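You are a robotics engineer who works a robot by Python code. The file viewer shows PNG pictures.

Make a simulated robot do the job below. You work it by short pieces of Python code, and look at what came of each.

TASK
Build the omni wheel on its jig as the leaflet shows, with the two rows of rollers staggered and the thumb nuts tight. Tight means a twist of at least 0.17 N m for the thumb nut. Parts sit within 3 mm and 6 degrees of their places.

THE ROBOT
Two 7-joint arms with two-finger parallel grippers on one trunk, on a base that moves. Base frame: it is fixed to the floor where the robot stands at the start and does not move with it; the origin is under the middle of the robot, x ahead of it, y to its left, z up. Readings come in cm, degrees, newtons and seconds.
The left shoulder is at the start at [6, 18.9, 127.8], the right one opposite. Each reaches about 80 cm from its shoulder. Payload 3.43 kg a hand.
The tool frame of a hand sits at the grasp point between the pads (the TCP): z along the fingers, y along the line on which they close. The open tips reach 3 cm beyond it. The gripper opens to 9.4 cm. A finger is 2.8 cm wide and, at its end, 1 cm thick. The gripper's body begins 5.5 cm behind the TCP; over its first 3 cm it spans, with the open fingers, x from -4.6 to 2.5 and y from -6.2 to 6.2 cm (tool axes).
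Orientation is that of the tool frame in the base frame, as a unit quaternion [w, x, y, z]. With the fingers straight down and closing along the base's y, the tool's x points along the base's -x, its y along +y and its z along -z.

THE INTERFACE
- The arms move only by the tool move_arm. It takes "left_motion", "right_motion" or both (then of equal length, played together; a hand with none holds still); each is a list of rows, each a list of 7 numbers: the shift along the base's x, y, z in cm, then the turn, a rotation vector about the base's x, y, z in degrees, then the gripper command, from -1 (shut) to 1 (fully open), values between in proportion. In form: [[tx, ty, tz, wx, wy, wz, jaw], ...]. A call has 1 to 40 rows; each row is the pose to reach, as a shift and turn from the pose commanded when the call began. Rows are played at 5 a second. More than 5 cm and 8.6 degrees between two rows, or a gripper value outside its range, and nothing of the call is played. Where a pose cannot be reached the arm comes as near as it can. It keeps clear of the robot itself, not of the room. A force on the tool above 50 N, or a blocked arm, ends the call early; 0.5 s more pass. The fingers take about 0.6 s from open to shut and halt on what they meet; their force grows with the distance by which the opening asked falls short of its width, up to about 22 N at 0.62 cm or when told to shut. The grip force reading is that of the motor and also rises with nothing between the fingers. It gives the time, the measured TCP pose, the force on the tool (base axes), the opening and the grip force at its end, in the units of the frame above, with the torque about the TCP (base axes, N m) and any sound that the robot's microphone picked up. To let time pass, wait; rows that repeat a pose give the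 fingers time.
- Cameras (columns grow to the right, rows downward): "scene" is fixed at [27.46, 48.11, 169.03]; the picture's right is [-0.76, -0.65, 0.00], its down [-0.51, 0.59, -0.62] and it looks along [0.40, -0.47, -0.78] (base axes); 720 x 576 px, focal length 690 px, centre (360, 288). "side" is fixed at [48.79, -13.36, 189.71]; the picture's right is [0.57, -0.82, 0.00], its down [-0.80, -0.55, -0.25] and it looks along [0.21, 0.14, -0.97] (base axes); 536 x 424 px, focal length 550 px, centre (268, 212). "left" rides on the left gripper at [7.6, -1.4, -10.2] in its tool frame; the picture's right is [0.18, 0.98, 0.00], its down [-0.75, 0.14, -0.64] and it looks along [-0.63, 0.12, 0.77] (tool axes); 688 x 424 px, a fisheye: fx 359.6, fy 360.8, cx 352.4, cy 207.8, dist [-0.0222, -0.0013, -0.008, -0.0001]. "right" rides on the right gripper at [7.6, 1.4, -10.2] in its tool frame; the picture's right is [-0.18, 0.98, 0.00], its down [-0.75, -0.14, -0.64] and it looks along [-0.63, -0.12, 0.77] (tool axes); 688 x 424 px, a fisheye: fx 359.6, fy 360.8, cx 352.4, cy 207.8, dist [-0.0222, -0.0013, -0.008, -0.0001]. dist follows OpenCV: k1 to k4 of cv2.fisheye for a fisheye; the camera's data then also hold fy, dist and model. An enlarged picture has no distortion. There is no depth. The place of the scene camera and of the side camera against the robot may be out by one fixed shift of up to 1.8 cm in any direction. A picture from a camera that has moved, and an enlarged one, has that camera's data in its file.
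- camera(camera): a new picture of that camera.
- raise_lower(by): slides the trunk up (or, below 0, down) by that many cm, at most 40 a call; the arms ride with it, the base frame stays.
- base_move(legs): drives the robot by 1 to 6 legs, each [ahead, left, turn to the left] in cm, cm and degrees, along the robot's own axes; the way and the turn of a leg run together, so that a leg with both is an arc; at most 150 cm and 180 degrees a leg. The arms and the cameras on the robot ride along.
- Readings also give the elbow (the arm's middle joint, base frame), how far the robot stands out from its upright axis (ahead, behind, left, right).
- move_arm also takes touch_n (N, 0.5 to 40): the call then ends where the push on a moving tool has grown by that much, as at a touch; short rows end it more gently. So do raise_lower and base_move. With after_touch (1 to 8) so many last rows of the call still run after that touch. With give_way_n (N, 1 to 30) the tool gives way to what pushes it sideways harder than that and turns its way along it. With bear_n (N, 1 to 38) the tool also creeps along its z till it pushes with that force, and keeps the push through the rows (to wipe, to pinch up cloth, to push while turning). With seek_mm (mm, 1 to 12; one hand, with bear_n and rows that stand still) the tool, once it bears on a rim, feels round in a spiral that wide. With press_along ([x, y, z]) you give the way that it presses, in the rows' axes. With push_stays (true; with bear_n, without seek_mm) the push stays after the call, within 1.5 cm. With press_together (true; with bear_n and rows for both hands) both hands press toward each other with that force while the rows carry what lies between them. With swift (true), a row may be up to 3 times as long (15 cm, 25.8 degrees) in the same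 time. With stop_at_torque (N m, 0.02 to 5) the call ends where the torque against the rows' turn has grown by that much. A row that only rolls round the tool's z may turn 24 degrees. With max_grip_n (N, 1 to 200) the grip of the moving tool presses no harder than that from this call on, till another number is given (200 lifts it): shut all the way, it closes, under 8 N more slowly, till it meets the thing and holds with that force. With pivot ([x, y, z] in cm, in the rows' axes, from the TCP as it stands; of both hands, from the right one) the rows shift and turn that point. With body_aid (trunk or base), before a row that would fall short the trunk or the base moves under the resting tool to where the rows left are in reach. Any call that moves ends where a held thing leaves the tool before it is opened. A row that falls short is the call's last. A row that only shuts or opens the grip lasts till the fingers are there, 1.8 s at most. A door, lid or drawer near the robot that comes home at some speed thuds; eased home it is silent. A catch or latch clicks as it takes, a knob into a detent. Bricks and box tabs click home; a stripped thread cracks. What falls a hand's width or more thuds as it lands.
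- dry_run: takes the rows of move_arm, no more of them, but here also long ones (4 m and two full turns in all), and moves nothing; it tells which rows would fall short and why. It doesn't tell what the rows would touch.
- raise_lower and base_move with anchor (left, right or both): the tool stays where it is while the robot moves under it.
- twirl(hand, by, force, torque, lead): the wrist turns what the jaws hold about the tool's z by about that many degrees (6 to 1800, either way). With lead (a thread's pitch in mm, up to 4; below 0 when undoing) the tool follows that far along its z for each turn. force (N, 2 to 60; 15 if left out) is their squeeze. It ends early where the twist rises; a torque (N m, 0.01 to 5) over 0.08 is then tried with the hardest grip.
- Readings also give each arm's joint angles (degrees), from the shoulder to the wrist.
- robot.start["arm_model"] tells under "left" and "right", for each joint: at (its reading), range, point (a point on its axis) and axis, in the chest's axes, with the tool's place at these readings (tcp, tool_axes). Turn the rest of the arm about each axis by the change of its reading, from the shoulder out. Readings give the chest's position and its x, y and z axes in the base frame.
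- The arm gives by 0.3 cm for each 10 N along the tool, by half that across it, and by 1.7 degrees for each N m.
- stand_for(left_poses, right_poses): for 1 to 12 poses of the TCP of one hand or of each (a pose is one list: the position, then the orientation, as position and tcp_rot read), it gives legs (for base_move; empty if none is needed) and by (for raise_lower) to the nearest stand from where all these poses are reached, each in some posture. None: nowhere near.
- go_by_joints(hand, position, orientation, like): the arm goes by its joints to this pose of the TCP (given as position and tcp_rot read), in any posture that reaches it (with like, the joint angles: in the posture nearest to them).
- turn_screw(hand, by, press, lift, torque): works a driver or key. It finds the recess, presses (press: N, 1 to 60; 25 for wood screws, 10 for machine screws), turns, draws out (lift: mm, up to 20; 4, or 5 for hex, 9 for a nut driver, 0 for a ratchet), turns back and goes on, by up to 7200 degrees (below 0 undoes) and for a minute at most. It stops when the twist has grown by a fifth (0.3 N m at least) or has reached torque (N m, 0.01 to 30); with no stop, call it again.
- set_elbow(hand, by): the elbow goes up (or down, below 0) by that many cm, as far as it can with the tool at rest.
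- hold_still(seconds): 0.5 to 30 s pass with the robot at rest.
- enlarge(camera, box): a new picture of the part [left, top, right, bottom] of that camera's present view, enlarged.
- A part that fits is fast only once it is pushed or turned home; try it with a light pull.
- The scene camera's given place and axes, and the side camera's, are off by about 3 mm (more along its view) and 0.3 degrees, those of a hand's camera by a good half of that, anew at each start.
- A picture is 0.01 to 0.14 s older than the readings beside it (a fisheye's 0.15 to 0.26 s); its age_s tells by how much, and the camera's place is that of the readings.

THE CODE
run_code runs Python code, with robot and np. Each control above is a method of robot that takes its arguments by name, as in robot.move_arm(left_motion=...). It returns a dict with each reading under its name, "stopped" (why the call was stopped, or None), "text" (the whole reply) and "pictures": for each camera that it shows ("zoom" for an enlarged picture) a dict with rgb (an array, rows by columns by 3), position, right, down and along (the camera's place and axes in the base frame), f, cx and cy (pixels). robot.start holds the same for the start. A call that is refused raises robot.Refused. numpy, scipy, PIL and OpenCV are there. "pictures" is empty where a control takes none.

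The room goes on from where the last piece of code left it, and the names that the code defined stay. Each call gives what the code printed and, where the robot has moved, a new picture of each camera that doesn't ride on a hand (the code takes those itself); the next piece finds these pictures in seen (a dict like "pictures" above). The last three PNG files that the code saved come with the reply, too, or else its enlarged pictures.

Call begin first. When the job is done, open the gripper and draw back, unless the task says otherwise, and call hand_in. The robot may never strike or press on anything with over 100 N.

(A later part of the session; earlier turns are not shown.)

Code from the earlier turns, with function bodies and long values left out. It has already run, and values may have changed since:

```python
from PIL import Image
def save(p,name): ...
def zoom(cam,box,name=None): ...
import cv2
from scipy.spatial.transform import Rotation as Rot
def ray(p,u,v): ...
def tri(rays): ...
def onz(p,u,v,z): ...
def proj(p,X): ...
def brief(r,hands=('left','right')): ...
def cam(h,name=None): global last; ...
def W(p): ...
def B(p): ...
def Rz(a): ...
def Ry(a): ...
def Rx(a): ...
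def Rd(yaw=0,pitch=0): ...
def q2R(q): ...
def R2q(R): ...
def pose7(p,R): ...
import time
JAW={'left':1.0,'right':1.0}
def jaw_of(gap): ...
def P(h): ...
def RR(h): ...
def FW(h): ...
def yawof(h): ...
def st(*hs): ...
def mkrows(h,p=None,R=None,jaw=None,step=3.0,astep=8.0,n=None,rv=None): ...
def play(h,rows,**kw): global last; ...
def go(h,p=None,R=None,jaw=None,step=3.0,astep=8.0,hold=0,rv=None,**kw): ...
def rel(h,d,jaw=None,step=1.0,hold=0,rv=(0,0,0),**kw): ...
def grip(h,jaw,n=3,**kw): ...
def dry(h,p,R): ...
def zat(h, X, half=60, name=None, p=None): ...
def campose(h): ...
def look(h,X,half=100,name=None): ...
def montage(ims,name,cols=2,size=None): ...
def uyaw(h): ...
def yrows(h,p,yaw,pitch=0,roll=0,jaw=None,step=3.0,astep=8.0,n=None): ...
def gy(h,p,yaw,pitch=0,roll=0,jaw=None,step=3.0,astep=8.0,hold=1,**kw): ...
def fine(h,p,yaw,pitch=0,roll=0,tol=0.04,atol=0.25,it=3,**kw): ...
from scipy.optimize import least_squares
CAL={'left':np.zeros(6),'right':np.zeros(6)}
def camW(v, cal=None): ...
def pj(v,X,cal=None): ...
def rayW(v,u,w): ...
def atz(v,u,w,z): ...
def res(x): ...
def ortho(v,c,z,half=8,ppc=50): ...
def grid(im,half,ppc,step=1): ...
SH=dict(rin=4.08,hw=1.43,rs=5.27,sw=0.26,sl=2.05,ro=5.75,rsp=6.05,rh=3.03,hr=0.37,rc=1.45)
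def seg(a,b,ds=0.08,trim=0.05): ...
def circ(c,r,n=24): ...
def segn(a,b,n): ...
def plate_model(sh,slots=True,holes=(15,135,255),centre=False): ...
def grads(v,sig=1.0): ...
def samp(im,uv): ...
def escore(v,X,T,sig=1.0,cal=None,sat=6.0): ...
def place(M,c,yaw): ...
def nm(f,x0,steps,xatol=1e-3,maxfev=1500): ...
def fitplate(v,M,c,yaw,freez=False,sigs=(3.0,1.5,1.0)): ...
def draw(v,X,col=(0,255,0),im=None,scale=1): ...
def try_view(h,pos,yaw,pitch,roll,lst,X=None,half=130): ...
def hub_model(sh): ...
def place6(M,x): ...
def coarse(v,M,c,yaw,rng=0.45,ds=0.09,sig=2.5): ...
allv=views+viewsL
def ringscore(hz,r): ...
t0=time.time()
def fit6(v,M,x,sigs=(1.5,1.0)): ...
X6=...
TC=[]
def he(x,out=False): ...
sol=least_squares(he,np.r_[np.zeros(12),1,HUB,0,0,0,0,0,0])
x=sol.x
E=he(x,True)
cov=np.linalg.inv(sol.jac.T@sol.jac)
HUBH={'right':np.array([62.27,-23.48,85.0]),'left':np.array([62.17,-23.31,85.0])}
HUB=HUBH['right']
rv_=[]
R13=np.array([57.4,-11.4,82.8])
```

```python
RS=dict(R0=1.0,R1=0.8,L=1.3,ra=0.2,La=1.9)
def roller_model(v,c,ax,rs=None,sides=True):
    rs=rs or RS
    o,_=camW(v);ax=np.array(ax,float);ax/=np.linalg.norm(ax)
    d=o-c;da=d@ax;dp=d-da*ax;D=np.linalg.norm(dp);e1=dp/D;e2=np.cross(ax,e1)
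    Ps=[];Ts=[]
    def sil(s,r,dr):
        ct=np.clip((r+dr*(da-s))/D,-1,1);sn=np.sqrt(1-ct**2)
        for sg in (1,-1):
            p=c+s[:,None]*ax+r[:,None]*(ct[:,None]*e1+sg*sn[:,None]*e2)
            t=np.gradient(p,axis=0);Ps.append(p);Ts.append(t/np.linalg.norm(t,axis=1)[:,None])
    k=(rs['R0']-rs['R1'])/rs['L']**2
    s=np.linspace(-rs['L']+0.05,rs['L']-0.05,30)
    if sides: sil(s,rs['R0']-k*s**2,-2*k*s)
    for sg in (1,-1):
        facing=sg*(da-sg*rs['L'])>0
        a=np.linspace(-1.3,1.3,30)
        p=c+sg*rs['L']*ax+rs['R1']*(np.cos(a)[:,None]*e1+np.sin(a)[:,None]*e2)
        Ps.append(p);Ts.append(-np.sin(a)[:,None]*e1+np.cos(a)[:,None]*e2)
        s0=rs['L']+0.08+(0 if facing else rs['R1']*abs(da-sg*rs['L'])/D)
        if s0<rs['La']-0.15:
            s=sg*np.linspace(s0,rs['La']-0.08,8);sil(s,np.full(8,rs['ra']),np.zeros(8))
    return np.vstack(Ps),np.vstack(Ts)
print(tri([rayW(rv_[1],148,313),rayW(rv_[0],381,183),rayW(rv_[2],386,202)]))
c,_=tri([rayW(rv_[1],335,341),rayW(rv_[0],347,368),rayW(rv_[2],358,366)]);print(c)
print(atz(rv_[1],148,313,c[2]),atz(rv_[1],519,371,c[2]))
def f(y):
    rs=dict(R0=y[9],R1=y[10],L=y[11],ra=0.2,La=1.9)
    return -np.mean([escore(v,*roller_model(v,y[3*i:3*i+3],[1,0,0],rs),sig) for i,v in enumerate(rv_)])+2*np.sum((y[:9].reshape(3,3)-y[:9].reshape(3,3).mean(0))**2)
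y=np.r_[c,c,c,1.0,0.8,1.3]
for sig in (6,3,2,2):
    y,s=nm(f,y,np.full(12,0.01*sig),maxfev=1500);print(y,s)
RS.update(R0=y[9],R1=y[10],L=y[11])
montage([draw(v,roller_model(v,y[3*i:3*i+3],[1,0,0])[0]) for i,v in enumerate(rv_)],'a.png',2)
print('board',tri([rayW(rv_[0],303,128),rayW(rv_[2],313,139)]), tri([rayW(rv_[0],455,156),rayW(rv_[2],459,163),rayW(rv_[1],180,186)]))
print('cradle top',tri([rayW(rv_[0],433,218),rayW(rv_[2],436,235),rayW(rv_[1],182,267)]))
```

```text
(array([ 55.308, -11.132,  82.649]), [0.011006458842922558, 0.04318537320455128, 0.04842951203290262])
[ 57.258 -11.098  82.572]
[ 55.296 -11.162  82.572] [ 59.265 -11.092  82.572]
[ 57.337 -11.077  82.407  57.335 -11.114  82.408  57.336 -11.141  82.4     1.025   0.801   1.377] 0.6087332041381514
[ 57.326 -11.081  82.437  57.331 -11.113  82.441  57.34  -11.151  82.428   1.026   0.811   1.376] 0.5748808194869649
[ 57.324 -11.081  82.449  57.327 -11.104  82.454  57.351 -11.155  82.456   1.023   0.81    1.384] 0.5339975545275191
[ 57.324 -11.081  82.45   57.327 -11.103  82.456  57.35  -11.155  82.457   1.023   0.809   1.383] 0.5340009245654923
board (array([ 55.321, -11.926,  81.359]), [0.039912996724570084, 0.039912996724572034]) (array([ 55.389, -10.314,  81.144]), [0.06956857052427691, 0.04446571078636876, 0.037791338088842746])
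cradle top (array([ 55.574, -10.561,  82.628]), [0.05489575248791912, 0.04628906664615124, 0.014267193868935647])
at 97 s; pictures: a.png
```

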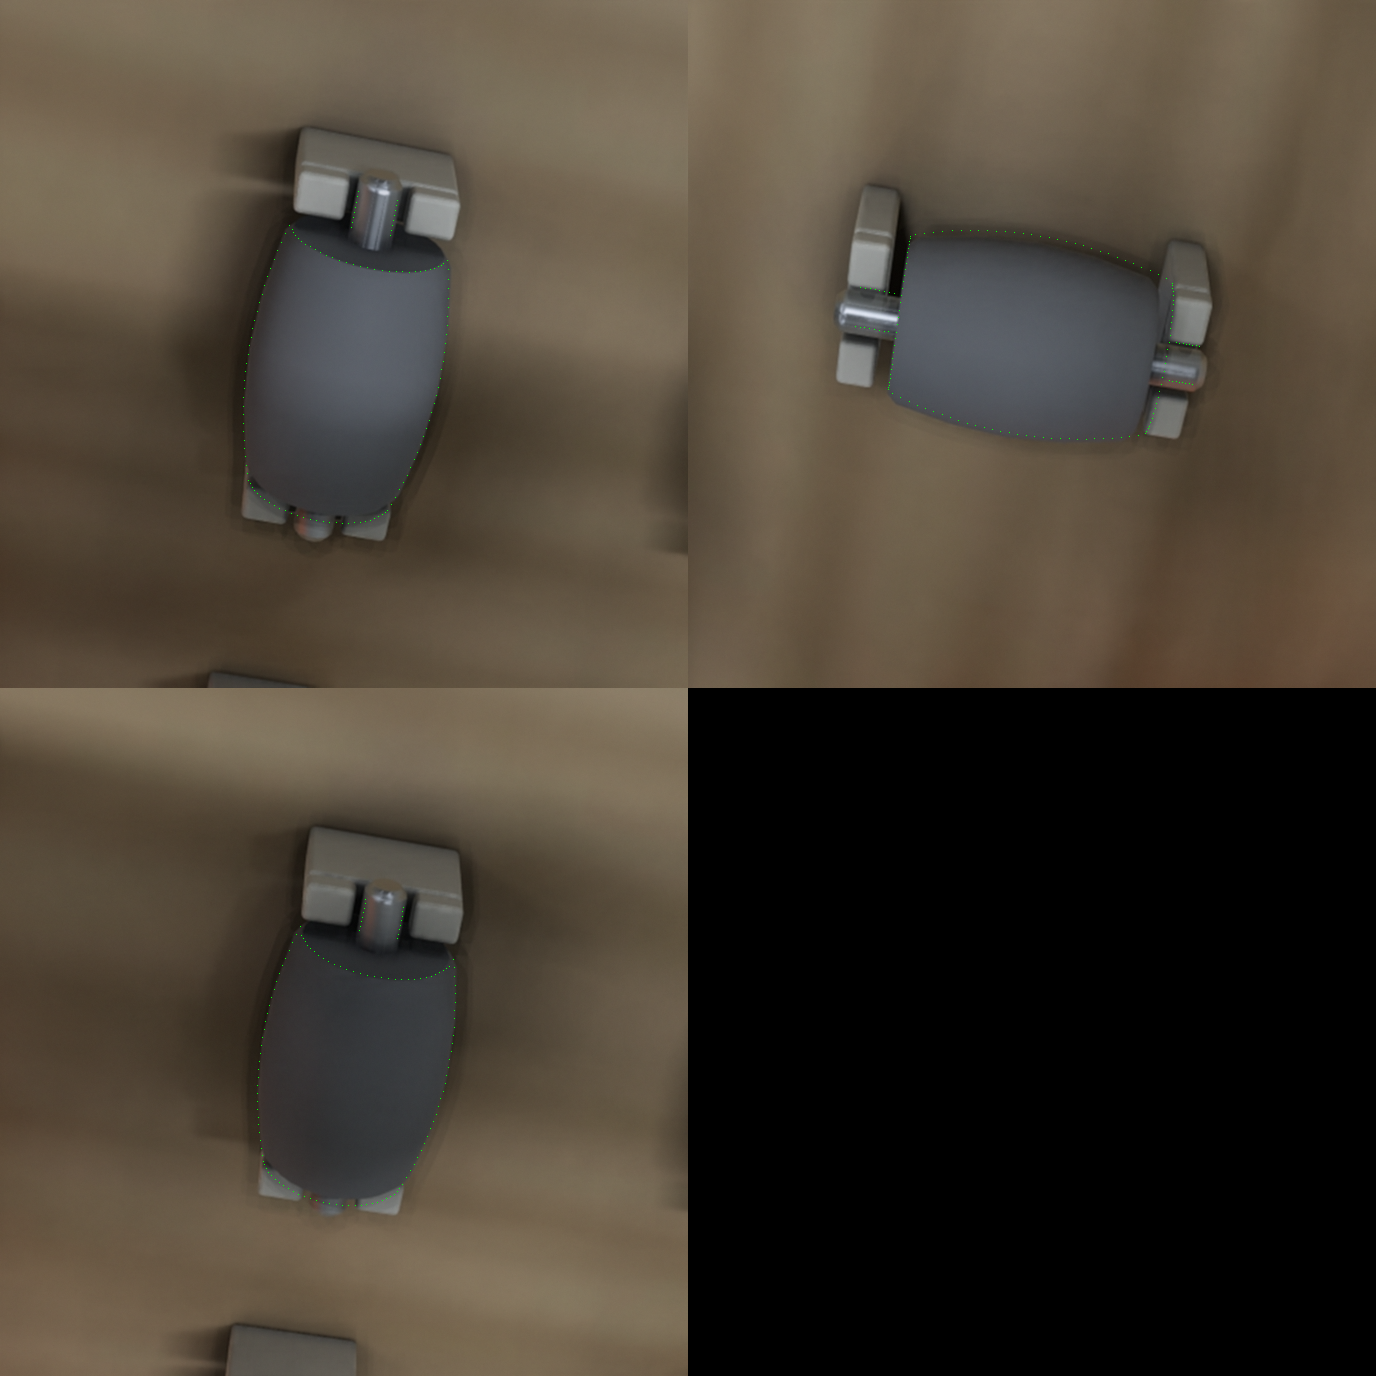

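```python
RS=dict(R0=1.0,R1=0.8,L=1.3,ra=0.225,La=1.97)
last=robot.raise_lower(by=5)
gy('left',[62,-12,99],-90,jaw=jaw_of(2.0),hold=3);st('left')
vv=[]
try_view('right',[62,-28,99],90,-35,0,vv,[62,-12,98.5],80)
save(vv[0],'a.png')
v=vv[0]
o,M=camW(v);print(o,M[:,2])
# rectify onto the plane t = const through the near edge of the fingers
def rect(v,org,ex,ey,half=5,ppc=80):
    n=int(2*half*ppc);g=(np.arange(n)+0.5)/ppc-half
    a,b=np.meshgrid(g,-g);X=np.array(org)+a.reshape(-1,1)*np.array(ex)+b.reshape(-1,1)*np.array(ey)
    uv=pj(v,X).astype(np.float32)
    return cv2.remap(v['rgb'],uv[:,0].reshape(n,n),uv[:,1].reshape(n,n),cv2.INTER_CUBIC)
org=P('left')+np.array([0.09,-0.16-1.4,0])
Image.fromarray(grid(rect(v,org,[1,0,0],[0,0,1]),5,80)).save('b.png')
```

```text
left t 101.5 P [ 62.047 -11.981  99.04 ] ypr [-89.843  -0.318  -0.061] F [-0.15   0.705  0.3  ] M [-0.019  0.007  0.03 ] gap 1.95 gf 0.1 J [-15.8, 31.5, 10.8, 123.9, 1.6, 13.7, -75.5] stop None
right t 105.5 P [ 61.945 -27.708  98.95 ] ypr [ 89.617 -35.39    0.216] F [0.965 0.262 0.   ] M [0.002 0.032 0.04 ] gap 9.38 gf 0.0 J [-2.6, 7.7, 61.7, 91.6, 67.3, 38.8, -148.5] stop None
[ 60.548 -39.947 102.923] [ 0.12   0.959 -0.259]
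at 105 s; pictures: scene, side, a.png, b.png
```

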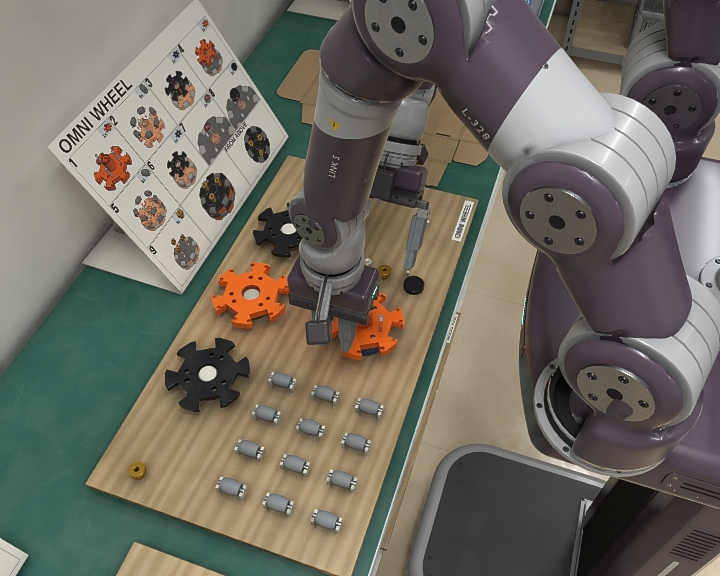

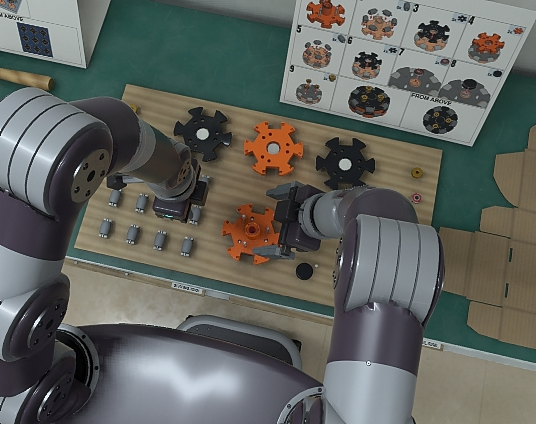

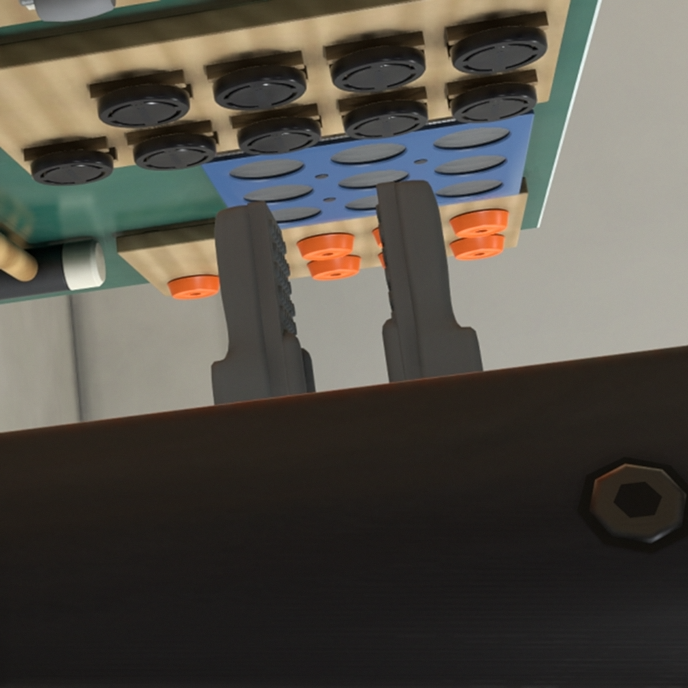

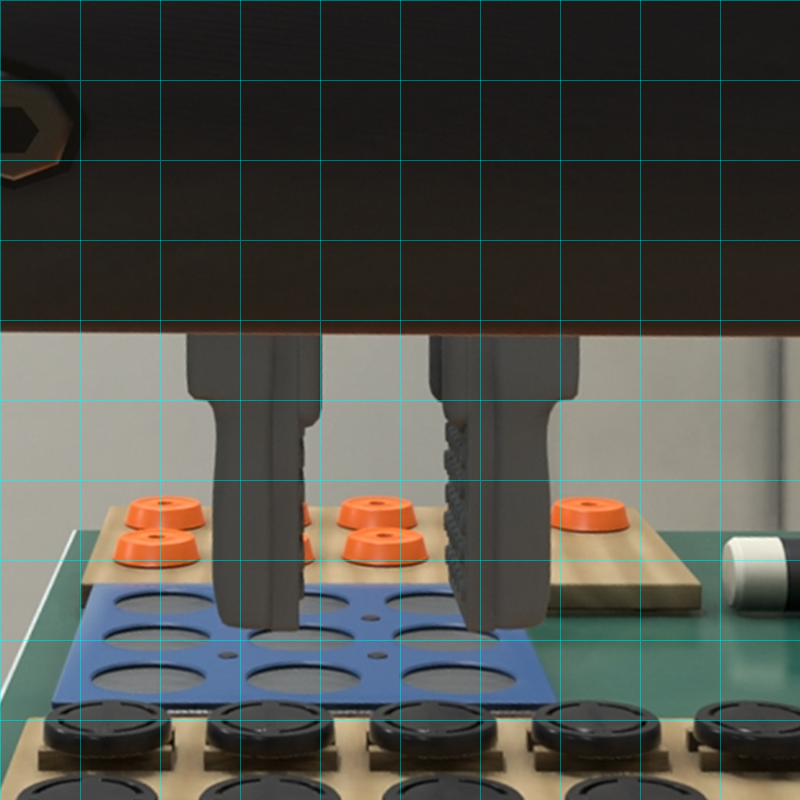

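```python
def grads(v,sig=1.0,mode='rgb'):
    key='g%s%.1f'%(mode,sig)
    if key not in v:
        im=v['rgb'].astype(np.float32)
        if mode=='rgb': im=np.sqrt(im+4)*16
        elif mode=='chroma':
            im=cv2.GaussianBlur(im,(0,0),0.8)
            im=np.clip(150*np.log((im[...,2]+10)/(im[...,0]+10)),-70,70)
        im=cv2.GaussianBlur(im,(0,0),sig)
        a,b=cv2.Sobel(im,cv2.CV_32F,1,0,ksize=3)/8,cv2.Sobel(im,cv2.CV_32F,0,1,ksize=3)/8
        if a.ndim==2:a=a[...,None];b=b[...,None]
        v[key]=(a,b)
    return v[key]
def escore(v,X,T,sig=1.0,cal=None,sat=6.0,mode='rgb'):
    uv=pj(v,X,cal);d=pj(v,X+0.01*T,cal)-uv;d/=np.linalg.norm(d,axis=1)[:,None]+1e-12
    gx,gy_=grads(v,sig,mode);a=samp(gx,uv);b=samp(gy_,uv)
    gn=np.linalg.norm(-a*d[:,1:2]+b*d[:,0:1],axis=1);gt=np.linalg.norm(a*d[:,0:1]+b*d[:,1:2],axis=1)
    g=np.maximum(gn-0.7*gt,0)*sig
    ok=(uv[:,0]>2)&(uv[:,1]>2)&(uv[:,0]<v['rgb'].shape[1]-3)&(uv[:,1]<v['rgb'].shape[0]-3)
    return float(np.mean(ok*g/(g+sat)))
def f(y):
    rs=dict(RS,R0=y[9],R1=y[10],L=y[11])
    return -np.mean([escore(v,*roller_model(v,y[3*i:3*i+3],[1,0,0],rs),sig,mode='chroma',sat=15) for i,v in enumerate(rv_)])+0.5*np.sum((y[:9].reshape(3,3)-y[:9].reshape(3,3).mean(0))**2)
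y=np.r_[c,c,c,1.0,0.8,1.3]
for sig in (6,3,2,2):
    y,s=nm(f,y,np.full(12,0.01*sig),maxfev=1500);print(y,s)
montage([draw(v,roller_model(v,y[3*i:3*i+3],[1,0,0],dict(RS,R0=y[9],R1=y[10],L=y[11]))[0]) for i,v in enumerate(rv_)][:2],'a.png',2)
gy('right',[60,-46,97],90,-35);st('right')
gy('left',[63.85,-11.1,88],-90,jaw=jaw_of(3.3),hold=2);st('left')
v=look('left',[63.85,-11.1,82.55],70,'b.png')
w=look('right',[63.85,-11.1,83.5],57,'c.png')
```

```text
[ 57.228 -11.102  82.613  57.236 -11.112  82.593  57.221 -11.154  82.605   0.998   0.817   1.303] 0.3259566473082651
[ 57.224 -11.084  82.576  57.243 -11.129  82.543  57.235 -11.158  82.569   1.007   0.819   1.316] 0.30823865042357596
[ 57.22  -11.084  82.582  57.245 -11.128  82.543  57.237 -11.159  82.573   1.01    0.82    1.318] 0.2775128309417134
[ 57.222 -11.084  82.578  57.245 -11.131  82.536  57.242 -11.159  82.566   1.01    0.82    1.319] 0.2775252407312121
right t 107.6 P [ 59.939 -46.164  96.93 ] ypr [ 90.215 -35.261   0.224] F [-0.223 -0.019  0.   ] M [ 0.019 -0.007 -0.02 ] gap 9.38 gf 0.1 J [30.9, 16.6, 58.8, 85.2, 41.6, 47.9, -157.4] stop None
left t 109.0 P [ 63.578 -11.245  87.93 ] ypr [-89.843  -0.19    0.128] F [-0.891 -0.076  0.3  ] M [-0.035 -0.007 -0.03 ] gap 3.25 gf 0.1 J [-13.8, 50.2, 16.6, 110.6, 2.2, 2.5, -78.1] stop None
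at 109 s; pictures: scene, side, a.png, b.png, c.png
```

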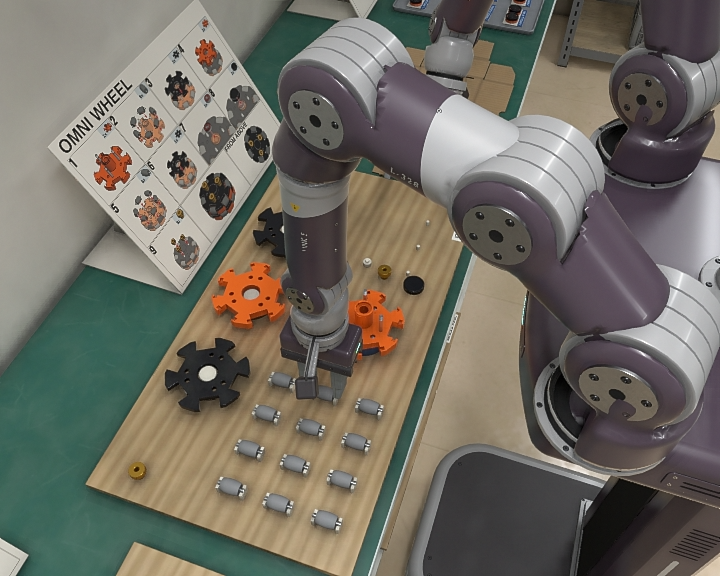

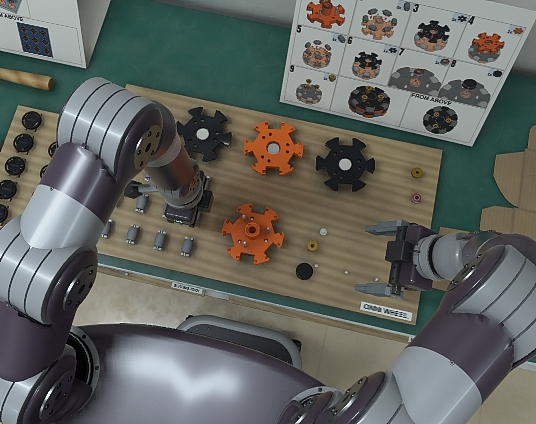

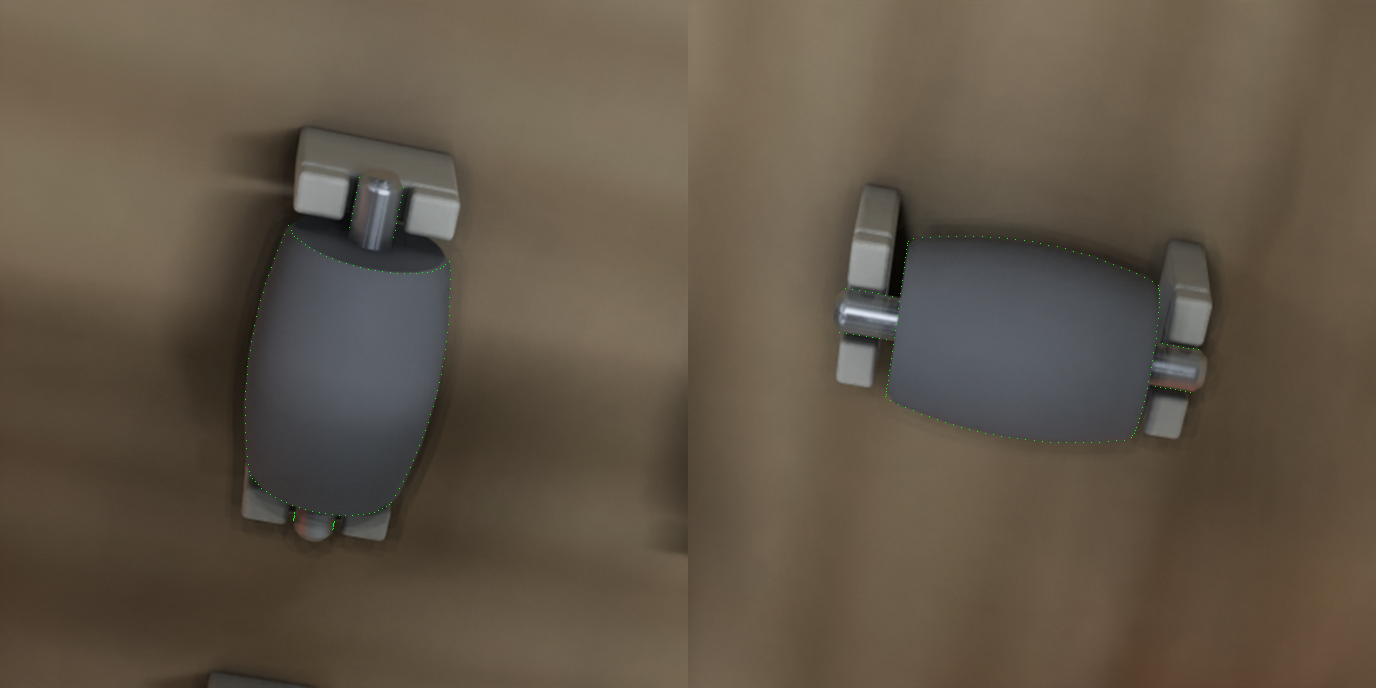

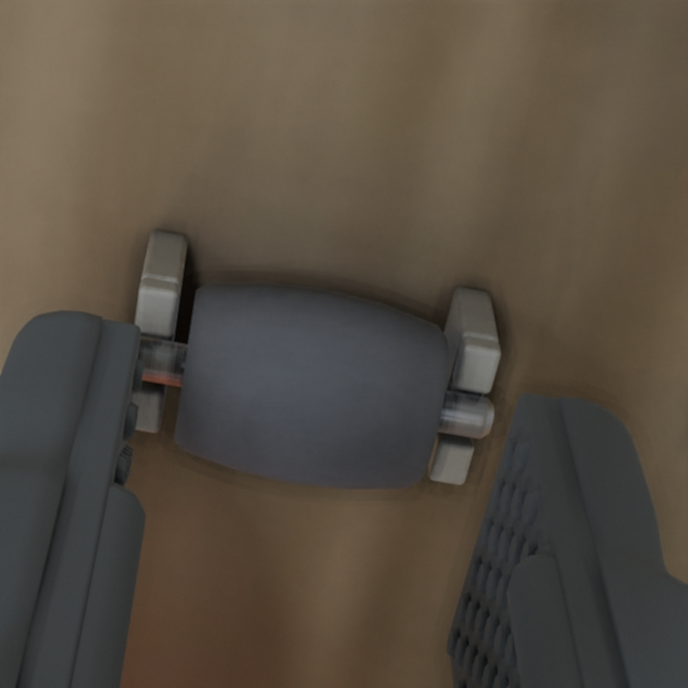

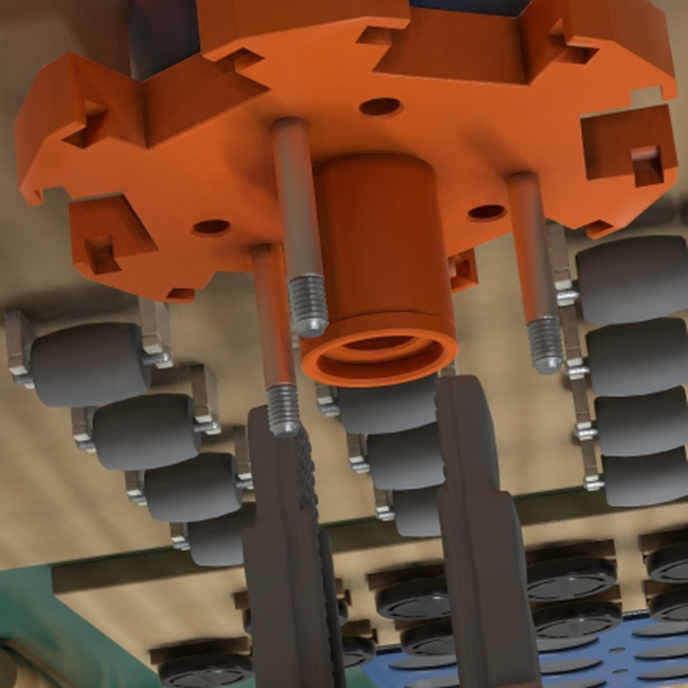

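```python
RS=dict(R0=1.005,R1=0.815,L=1.31,ra=0.225,La=1.97);ZR=82.56
gy('left',[63.85,-11.1,104],-90);gy('right',[60,-46,110],90,-35)
last=robot.raise_lower(by=-13);st();print(last['chest position'])
gy('left',[63.85,-11.1,88],-90,hold=2);st('left')
def fit_roller(v,c0,yaw,rng=0.5,freeyaw=True,sides=True):
    ax=lambda a:[np.cos(np.radians(a)),np.sin(np.radians(a)),0]
    sc=lambda y,sig:escore(v,*roller_model(v,np.array([y[0],y[1],c0[2]]),ax(y[2])),sig,mode='chroma',sat=15)
    g=np.arange(-rng,rng+1e-6,0.1)
    _,a,b=max((sc([c0[0]+a,c0[1]+b,yaw],6),a,b) for a in g for b in g)
    y=np.array([c0[0]+a,c0[1]+b,yaw])
    for sig in (4,2): y,s=nm(lambda y:-sc(y,sig),y,np.array([.01,.01,.3 if freeyaw else 1e-6])*sig)
    return np.array([y[0],y[1],c0[2]]),y[2],s
c0=np.array([63.85,-11.1,ZR])
for d in ([0,0,0],[0,0,0],[0.1,0,0],[0.1,0,0],[-0.1,0,0],[-0.1,0,0],[0,0.1,0],[0,0.1,0],[0,-0.1,0],[0,-0.1,0],[0.04,0,0],[0.04,0,0],[-0.04,0,0],[-0.04,0,0]):
    rel('left',d,hold=2)
    v=look('left',c0,70);c,y,s=fit_roller(v,c0,0,0.3)
    print(d,'P',P('left'),'ypr',yawof('left'),'roller-P',(c-P('left'))[:2],'roller',c[:2],round(y,2),round(s,2))
```

```text
left t 116.1 P [ 64.003 -10.908  91.17 ] ypr [-89.938   0.288   0.22 ] F [-0.445 -0.576 -0.3  ] M [-0.022 -0.002  0.02 ] gap 3.25 gf 0.1 J [-13.7, 20.3, 21.8, 113.4, -0.8, 24.4, -75.2] stop None
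right t 116.1 P [ 59.894 -45.898  97.05 ] ypr [ 89.852 -34.821  -0.098] F [-0.204 -0.242 -0.6  ] M [-0.019  0.007  0.02 ] gap 9.38 gf 0.1 J [30.6, 12.2, 28.2, 110.1, 37.0, 55.0, -149.1] stop None
[32.14, -11.08, 110.55]
left t 117.0 P [ 63.992 -11.259  87.97 ] ypr [-90.352   0.219  -0.288] F [-0.074 -0.186 -1.4  ] M [-0.022 -0.002 -0.02 ] gap 3.25 gf 0.1 J [-13.9, 24.7, 24.0, 111.5, -0.3, 20.3, -76.1] stop None
[0, 0, 0] P [ 64.001 -11.262  87.97 ] ypr [-90.352   0.219  -0.288] roller-P [-0.299 -0.023] roller [ 63.702 -11.286] 0.62 0.32
[0, 0, 0] P [ 64.001 -11.262  87.97 ] ypr [-90.352   0.219  -0.288] roller-P [-0.296 -0.026] roller [ 63.705 -11.288] 0.55 0.32
[0.1, 0, 0] P [ 64.001 -11.262  87.97 ] ypr [-90.352   0.219  -0.288] roller-P [-0.297 -0.028] roller [ 63.704 -11.29 ] 0.51 0.32
[0.1, 0, 0] P [ 64.115 -11.275  88.06 ] ypr [-90.352   0.219  -0.288] roller-P [-0.232 -0.134] roller [ 63.883 -11.409] 0.52 0.3
[-0.1, 0, 0] P [ 64.083 -11.273  88.1  ] ypr [-90.352   0.219  -0.288] roller-P [-0.235 -0.088] roller [ 63.848 -11.361] 0.67 0.31
[-0.1, 0, 0] P [ 63.786 -11.317  87.88 ] ypr [-90.352   0.219  -0.288] roller-P [-0.066  0.078] roller [ 63.72  -11.239] 0.34 0.31
[0, 0.1, 0] P [ 63.996 -11.196  88.07 ] ypr [-90.352   0.219  -0.288] roller-P [-0.298 -0.167] roller [ 63.698 -11.363] 0.33 0.32
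[0, 0.1, 0] P [ 63.858 -11.055  87.87 ] ypr [-90.352   0.219  -0.288] roller-P [-0.017 -0.32 ] roller [ 63.841 -11.375] 1.52 0.31
[0, -0.1, 0] P [ 63.761 -11.027  87.97 ] ypr [-90.352   0.219  -0.288] roller-P [ 0.02  -0.148] roller [ 63.782 -11.175] 0.86 0.32
[0, -0.1, 0] P [ 63.866 -11.305  87.94 ] ypr [-90.352   0.219  -0.288] roller-P [-0.007 -0.129] roller [ 63.859 -11.435] 1.12 0.3
[0.04, 0, 0] P [ 63.87  -11.296  87.93 ] ypr [-90.352   0.219  -0.288] roller-P [-0.008 -0.066] roller [ 63.861 -11.362] 0.78 0.31
[0.04, 0, 0] P [ 63.959 -11.181  88.   ] ypr [-90.352   0.219  -0.288] roller-P [-0.128 -0.072] roller [ 63.83  -11.253] 0.54 0.3
[-0.04, 0, 0] P [ 63.959 -11.181  88.   ] ypr [-90.352   0.219  -0.288] roller-P [-0.155 -0.098] roller [ 63.804 -11.278] 0.41 0.31
[-0.04, 0, 0] P [ 63.92  -11.198  87.96 ] ypr [-90.352   0.219  -0.288] roller-P [-0.238 -0.08 ] roller [ 63.681 -11.277] 0.59 0.32
at 127 s; pictures: scene, side, 199_zoom.png, 201_zoom.png, 203_zoom.png
```

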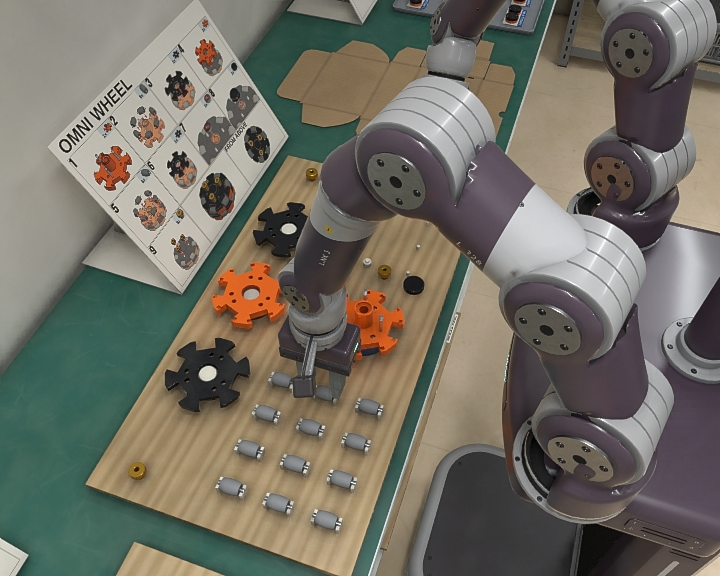

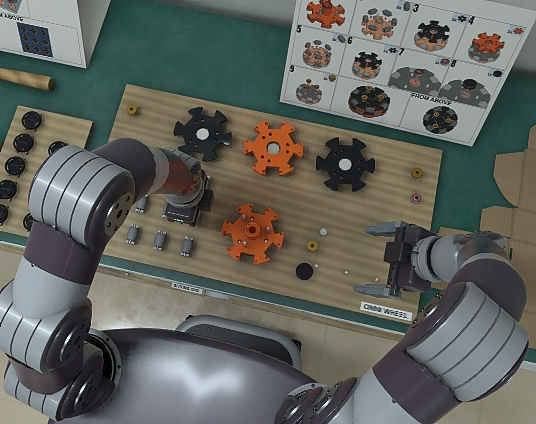

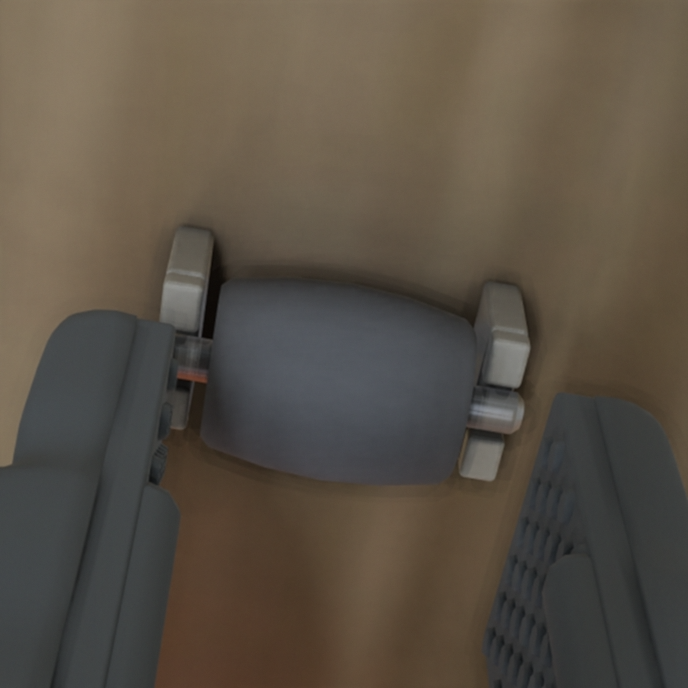

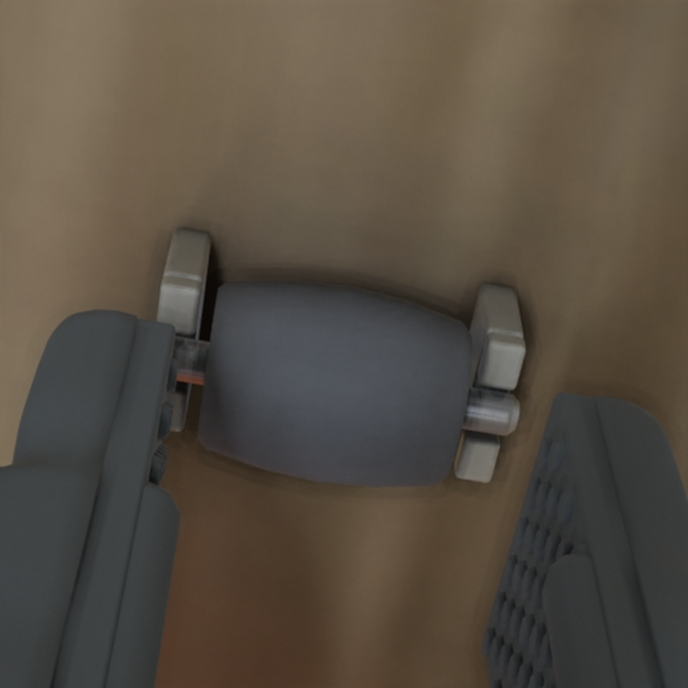

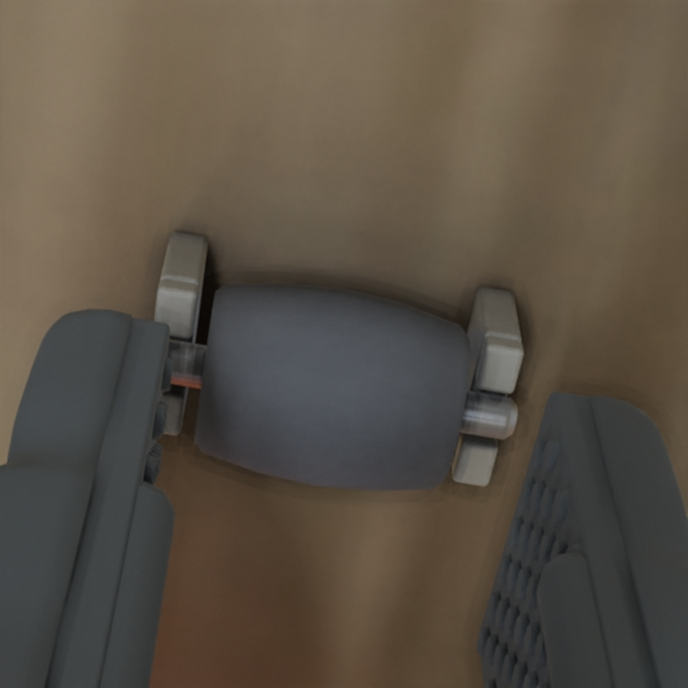

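```python
def intool(v,X): return (np.array(X)-v['P'])@v['R']
def raw(h,ds,jaw=None,**kw):
    j=JAW[h] if jaw is None else jaw
    rows=[]
    for d in ds:
        d=list(d)+[0]*(6-len(d))
        rows.append([float(x) for x in list(B(d[:3]))+list(B(d[3:6]))]+[float(j)])
    return play(h,rows,**kw)
def meas():
    v=look('left',[63.8,-11.3,ZR],70)
    c,y,s=fit_roller(v,np.array([63.8,-11.3,v['P'][2]-5.41]),0,0.3)
    return (v['P']-c)[:2],round(y,2)
def dither(d,amp=0.5):
    d=np.array(d,float);out=[]
    for k in range(10):
        a=amp*(1-k/10);out.append(d+a*(-1)**(k//1)*np.array([1,0.8,0.7])*(1))
    return out+[d,d,d]
cum=np.zeros(3)
seq=([0,0,0],[0,0,0],[0.1,0,0],[0.1,0,0],[-0.1,0,0],[-0.1,0,0],[0,0.1,0],[0,0.1,0],[0,-0.1,0],[0,-0.1,0],[0.04,0,0],[0.04,0,0],[-0.04,0,0],[-0.04,0,0])
for d in seq:
    d=np.array(d,float);cum+=d;off=np.array([0.5,0.5,1.2])
    raw('left',[d+off,d+off,d+off*0.6,d+off*0.3,d+off*0.1,d,d,d])
    m,y=meas();print(cum,'P',P('left'),'ypr',yawof('left'),'true',m,'err',m-cum[:2],y)
```

```text
[0. 0. 0.] P [ 63.938 -11.151  87.95 ] ypr [-90.352   0.219  -0.288] true [0.276 0.152] err [0.276 0.152] 0.29
[0. 0. 0.] P [ 63.962 -11.172  87.93 ] ypr [-90.352   0.219  -0.288] true [0.313 0.129] err [0.313 0.129] 0.54
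[0.1 0.  0. ] P [ 63.931 -11.224  88.06 ] ypr [-90.352   0.219  -0.288] true [0.274 0.048] err [0.174 0.048] 0.42
[0.2 0.  0. ] P [ 64.09  -11.201  87.91 ] ypr [-90.352   0.219  -0.288] true [0.442 0.073] err [0.242 0.073] 0.2
[0.1 0.  0. ] P [ 64.059 -11.199  87.99 ] ypr [-90.352   0.219  -0.288] true [0.32  0.019] err [0.22  0.019] 0.09
[0. 0. 0.] P [ 63.847 -11.083  87.93 ] ypr [-90.352   0.219  -0.288] true [0.113 0.257] err [0.113 0.257] 0.56
[0.  0.1 0. ] P [ 63.853 -11.096  87.98 ] ypr [-90.352   0.219  -0.288] true [0.136 0.227] err [0.136 0.127] 0.34
[0.  0.2 0. ] P [ 63.787 -10.962  87.82 ] ypr [-90.352   0.219  -0.288] true [0.08  0.419] err [0.08  0.219] 1.26
[0.  0.1 0. ] P [ 63.88  -11.053  87.96 ] ypr [-90.352   0.219  -0.288] true [0.158 0.195] err [0.158 0.095] 0.76
[0. 0. 0.] P [ 63.877 -11.224  88.01 ] ypr [-90.352   0.219  -0.288] true [0.121 0.153] err [0.121 0.153] 0.19
[0.04 0.   0.  ] P [ 63.979 -11.372  87.88 ] ypr [-90.352   0.219  -0.288] true [0.252 0.03 ] err [0.212 0.03 ] 0.84
[0.08 0.   0.  ] P [ 63.97  -11.207  87.99 ] ypr [-90.352   0.219  -0.288] true [0.232 0.153] err [0.152 0.153] 0.25
[0.04 0.   0.  ] P [ 63.933 -11.246  87.96 ] ypr [-90.352   0.219  -0.288] true [0.216 0.172] err [0.176 0.172] 0.43
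[0. 0. 0.] P [ 63.895 -11.177  87.89 ] ypr [-90.352   0.219  -0.288] true [0.105 0.274] err [0.105 0.274] 0.69
at 151 s; pictures: scene, side, 228_zoom.png, 230_zoom.png, 232_zoom.png
```

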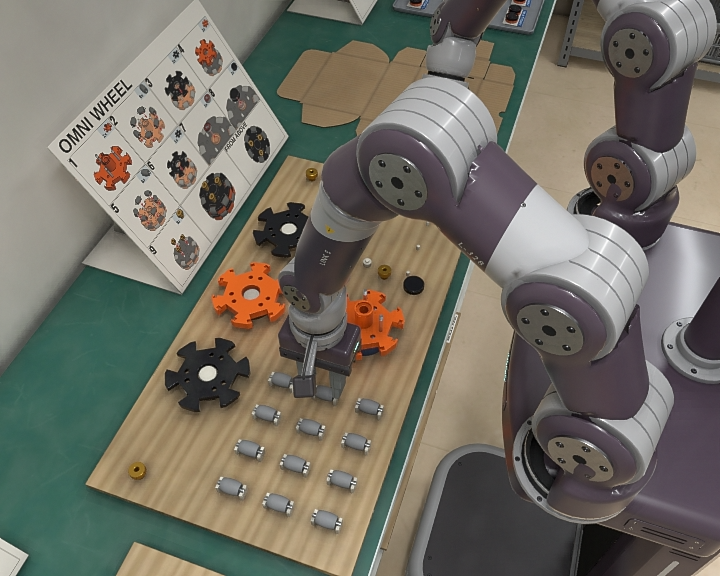

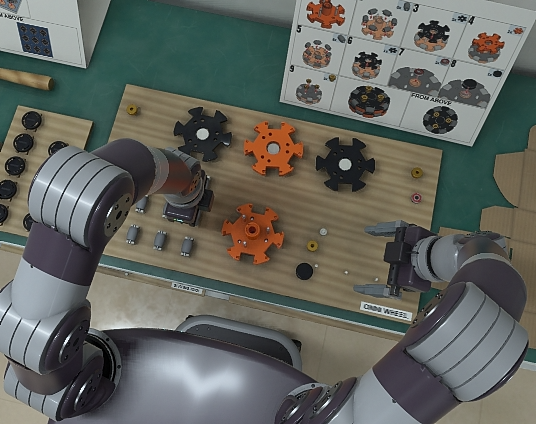

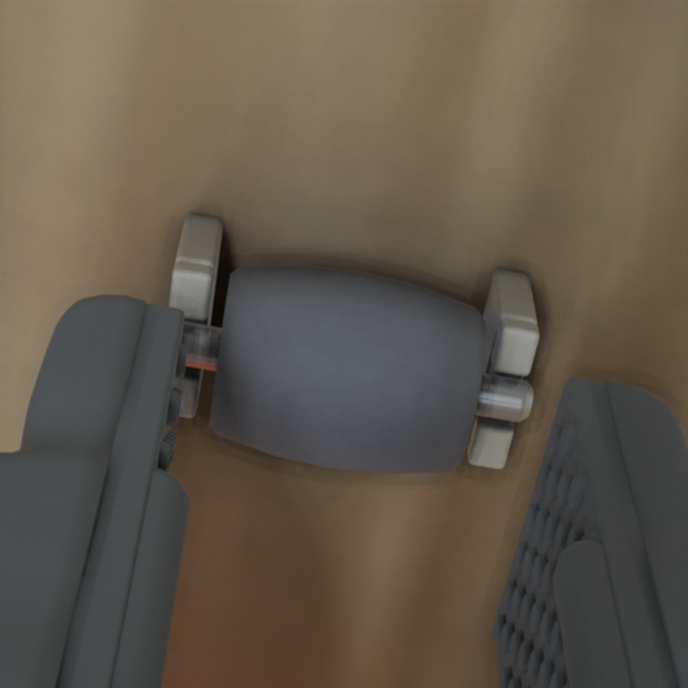

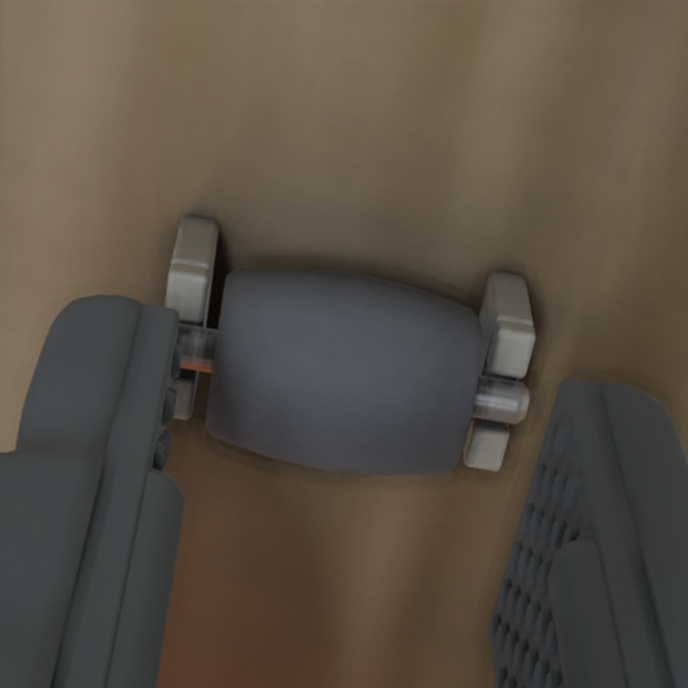

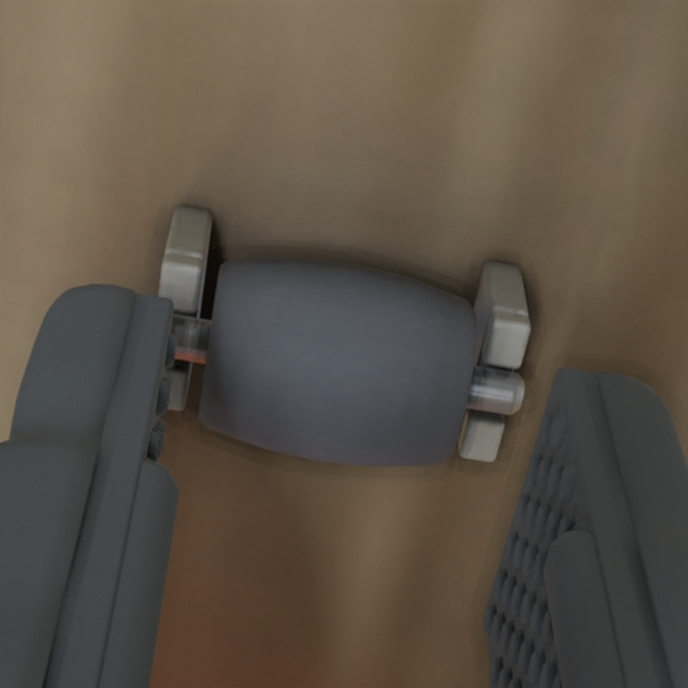

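```python
def T(label,fn):
    p0=P('left');fn();m,y=meas();print(label,'dP',P('left')-p0,'vis',m,'ypr',yawof('left'),'t',last['time'],last['stopped'])
def trunk(by,**kw):
    global last
    last=robot.raise_lower(by=by,**kw)
    if last['stopped']: print('STOP',last['stopped'])
for i in range(2):
    T('trunk up',lambda:trunk(0.6));T('trunk dn',lambda:trunk(-0.6))
for i in range(2):
    T('1row up',lambda:raw('left',[[0,0,0.6]]));T('1row dn',lambda:raw('left',[[0,0,-0.6]]))
for i in range(2):
    T('slow up',lambda:raw('left',[[0,0,0.06*k] for k in range(1,11)]));T('slow dn',lambda:raw('left',[[0,0,-0.06*k] for k in range(1,11)]))
for i in range(2):
    T('touch up',lambda:raw('left',[[0,0,0.2*k] for k in range(1,4)],touch_n=3));T('touch dn',lambda:raw('left',[[0,0,-0.2*k] for k in range(1,4)],touch_n=3))
T('up',lambda:raw('left',[[0,0,2]]))
for i in range(2):
    T('bear',lambda:raw('left',[[0,0,0]]*2,bear_n=3))
print(last['text'])
```

```text
trunk up dP [ 0.037 -0.069  0.64 ] vis [ 0.273 -0.287] ypr [-90.352   0.219  -0.288] t 151.7 None
trunk dn dP [ 0.024 -0.074 -0.54 ] vis [ 0.068 -0.023] ypr [-90.352   0.219  -0.288] t 152.4 None
trunk up dP [-0.073  0.115  0.56 ] vis [ 0.103 -0.212] ypr [-90.352   0.249  -0.448] t 153.2 None
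trunk dn dP [-0.047  0.126 -0.64 ] vis [0.208 0.294] ypr [-90.352   0.219  -0.288] t 154.1 None
1row up dP [ 0.011 -0.134  0.5  ] vis [0.149 0.059] ypr [-90.352   0.219  -0.288] t 154.5 None
1row dn dP [ 0.028 -0.011 -0.45 ] vis [ 0.196 -0.049] ypr [-90.352   0.219  -0.288] t 155.1 None
1row up dP [-0.119 -0.028  0.67 ] vis [ 0.065 -0.159] ypr [-90.352   0.219  -0.288] t 155.7 None
1row dn dP [ 0.108 -0.054 -0.71 ] vis [ 0.185 -0.074] ypr [-90.352   0.219  -0.288] t 156.4 None
slow up dP [0.013 0.113 0.6  ] vis [ 0.181 -0.24 ] ypr [-90.352   0.219  -0.288] t 158.7 None
slow dn dP [ 0.123 -0.124 -0.59 ] vis [ 0.244 -0.046] ypr [-90.352   0.219  -0.288] t 161.1 None
slow up dP [-0.145  0.068  0.59 ] vis [ 0.12  -0.185] ypr [-90.352   0.219  -0.288] t 163.2 None
slow dn dP [-0.043  0.082 -0.55 ] vis [0.063 0.087] ypr [-90.352   0.219  -0.288] t 165.4 None
touch up dP [ 0.078 -0.128  0.62 ] vis [ 0.173 -0.172] ypr [-90.352   0.219  -0.288] t 166.4 None
touch dn dP [ 0.    0.   -0.56] vis [ 0.116 -0.029] ypr [-90.352   0.219  -0.288] t 167.3 None
touch up dP [-0.004  0.098  0.51 ] vis [ 0.282 -0.14 ] ypr [-90.352   0.219  -0.288] t 168.2 None
touch dn dP [ 0.102  0.013 -0.49 ] vis [0.161 0.048] ypr [-90.352   0.219  -0.288] t 169.3 None
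up dP [-0.085  0.002  1.96 ] vis [ 0.468 -0.184] ypr [-90.257   0.155  -0.383] t 170.0 None
bear dP [-0.002 -0.085 -0.3  ] vis [ 0.214 -0.332] ypr [-90.352   0.219  -0.288] t 170.7 None
bear dP [ 0.018  0.046 -0.07 ] vis [ 0.42  -0.256] ypr [-90.352   0.219  -0.288] t 171.5 None
time: 171.5
left_position: [63.54, 13.21, 89.64]
left_tcp_rot: [-0.003, 0.564, 0.826, -0.001]
left_contact_force: [1.1, 0.8, -0.3]
left_mean force: [0.51, 0.09, -0.12]
left_moment: [0.05, -0.02, -0.02]
left_finger_gap: 3.25
left_grasp_force: 0.1
left_joint angles: [-14.0, 21.9, 24.0, 111.7, -0.3, 22.8, -76.0]
left_elbow: [49.92, 11.23, 134.1]
right_position: [72.6, -20.43, 97.0]
right_tcp_rot: [-0.169, 0.789, -0.537, -0.247]
right_contact_force: [-1.1, -0.3, 0.0]
right_mean force: [0.33, 0.19, 0.04]
right_moment: [-0.01, -0.01, -0.03]
right_finger_gap: 9.38
right_grasp_force: 0.1
right_joint angles: [30.5, 12.4, 28.2, 110.2, 37.1, 54.8, -149.2]
right_elbow: [60.74, -28.97, 135.89]
left joints allow a turn about the tool's z of: [90.0, -240.0]
trunk travel left (down, up): [-67.5, 31.5]
robot x, y, heading: [31.9, -11.21, 21.7]
stands out: [43.3, 25.2, 26.8, 41.5]
chest position: [32.1, -11.05, 110.57]
chest axes: [[0.93, 0.3675, -0.0013], [-0.3675, 0.93, 0.0006], [0.0015, -0.0001, 1.0]]
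at 172 s; pictures: scene, side, 267_zoom.png, 269_zoom.png, 271_zoom.png
```

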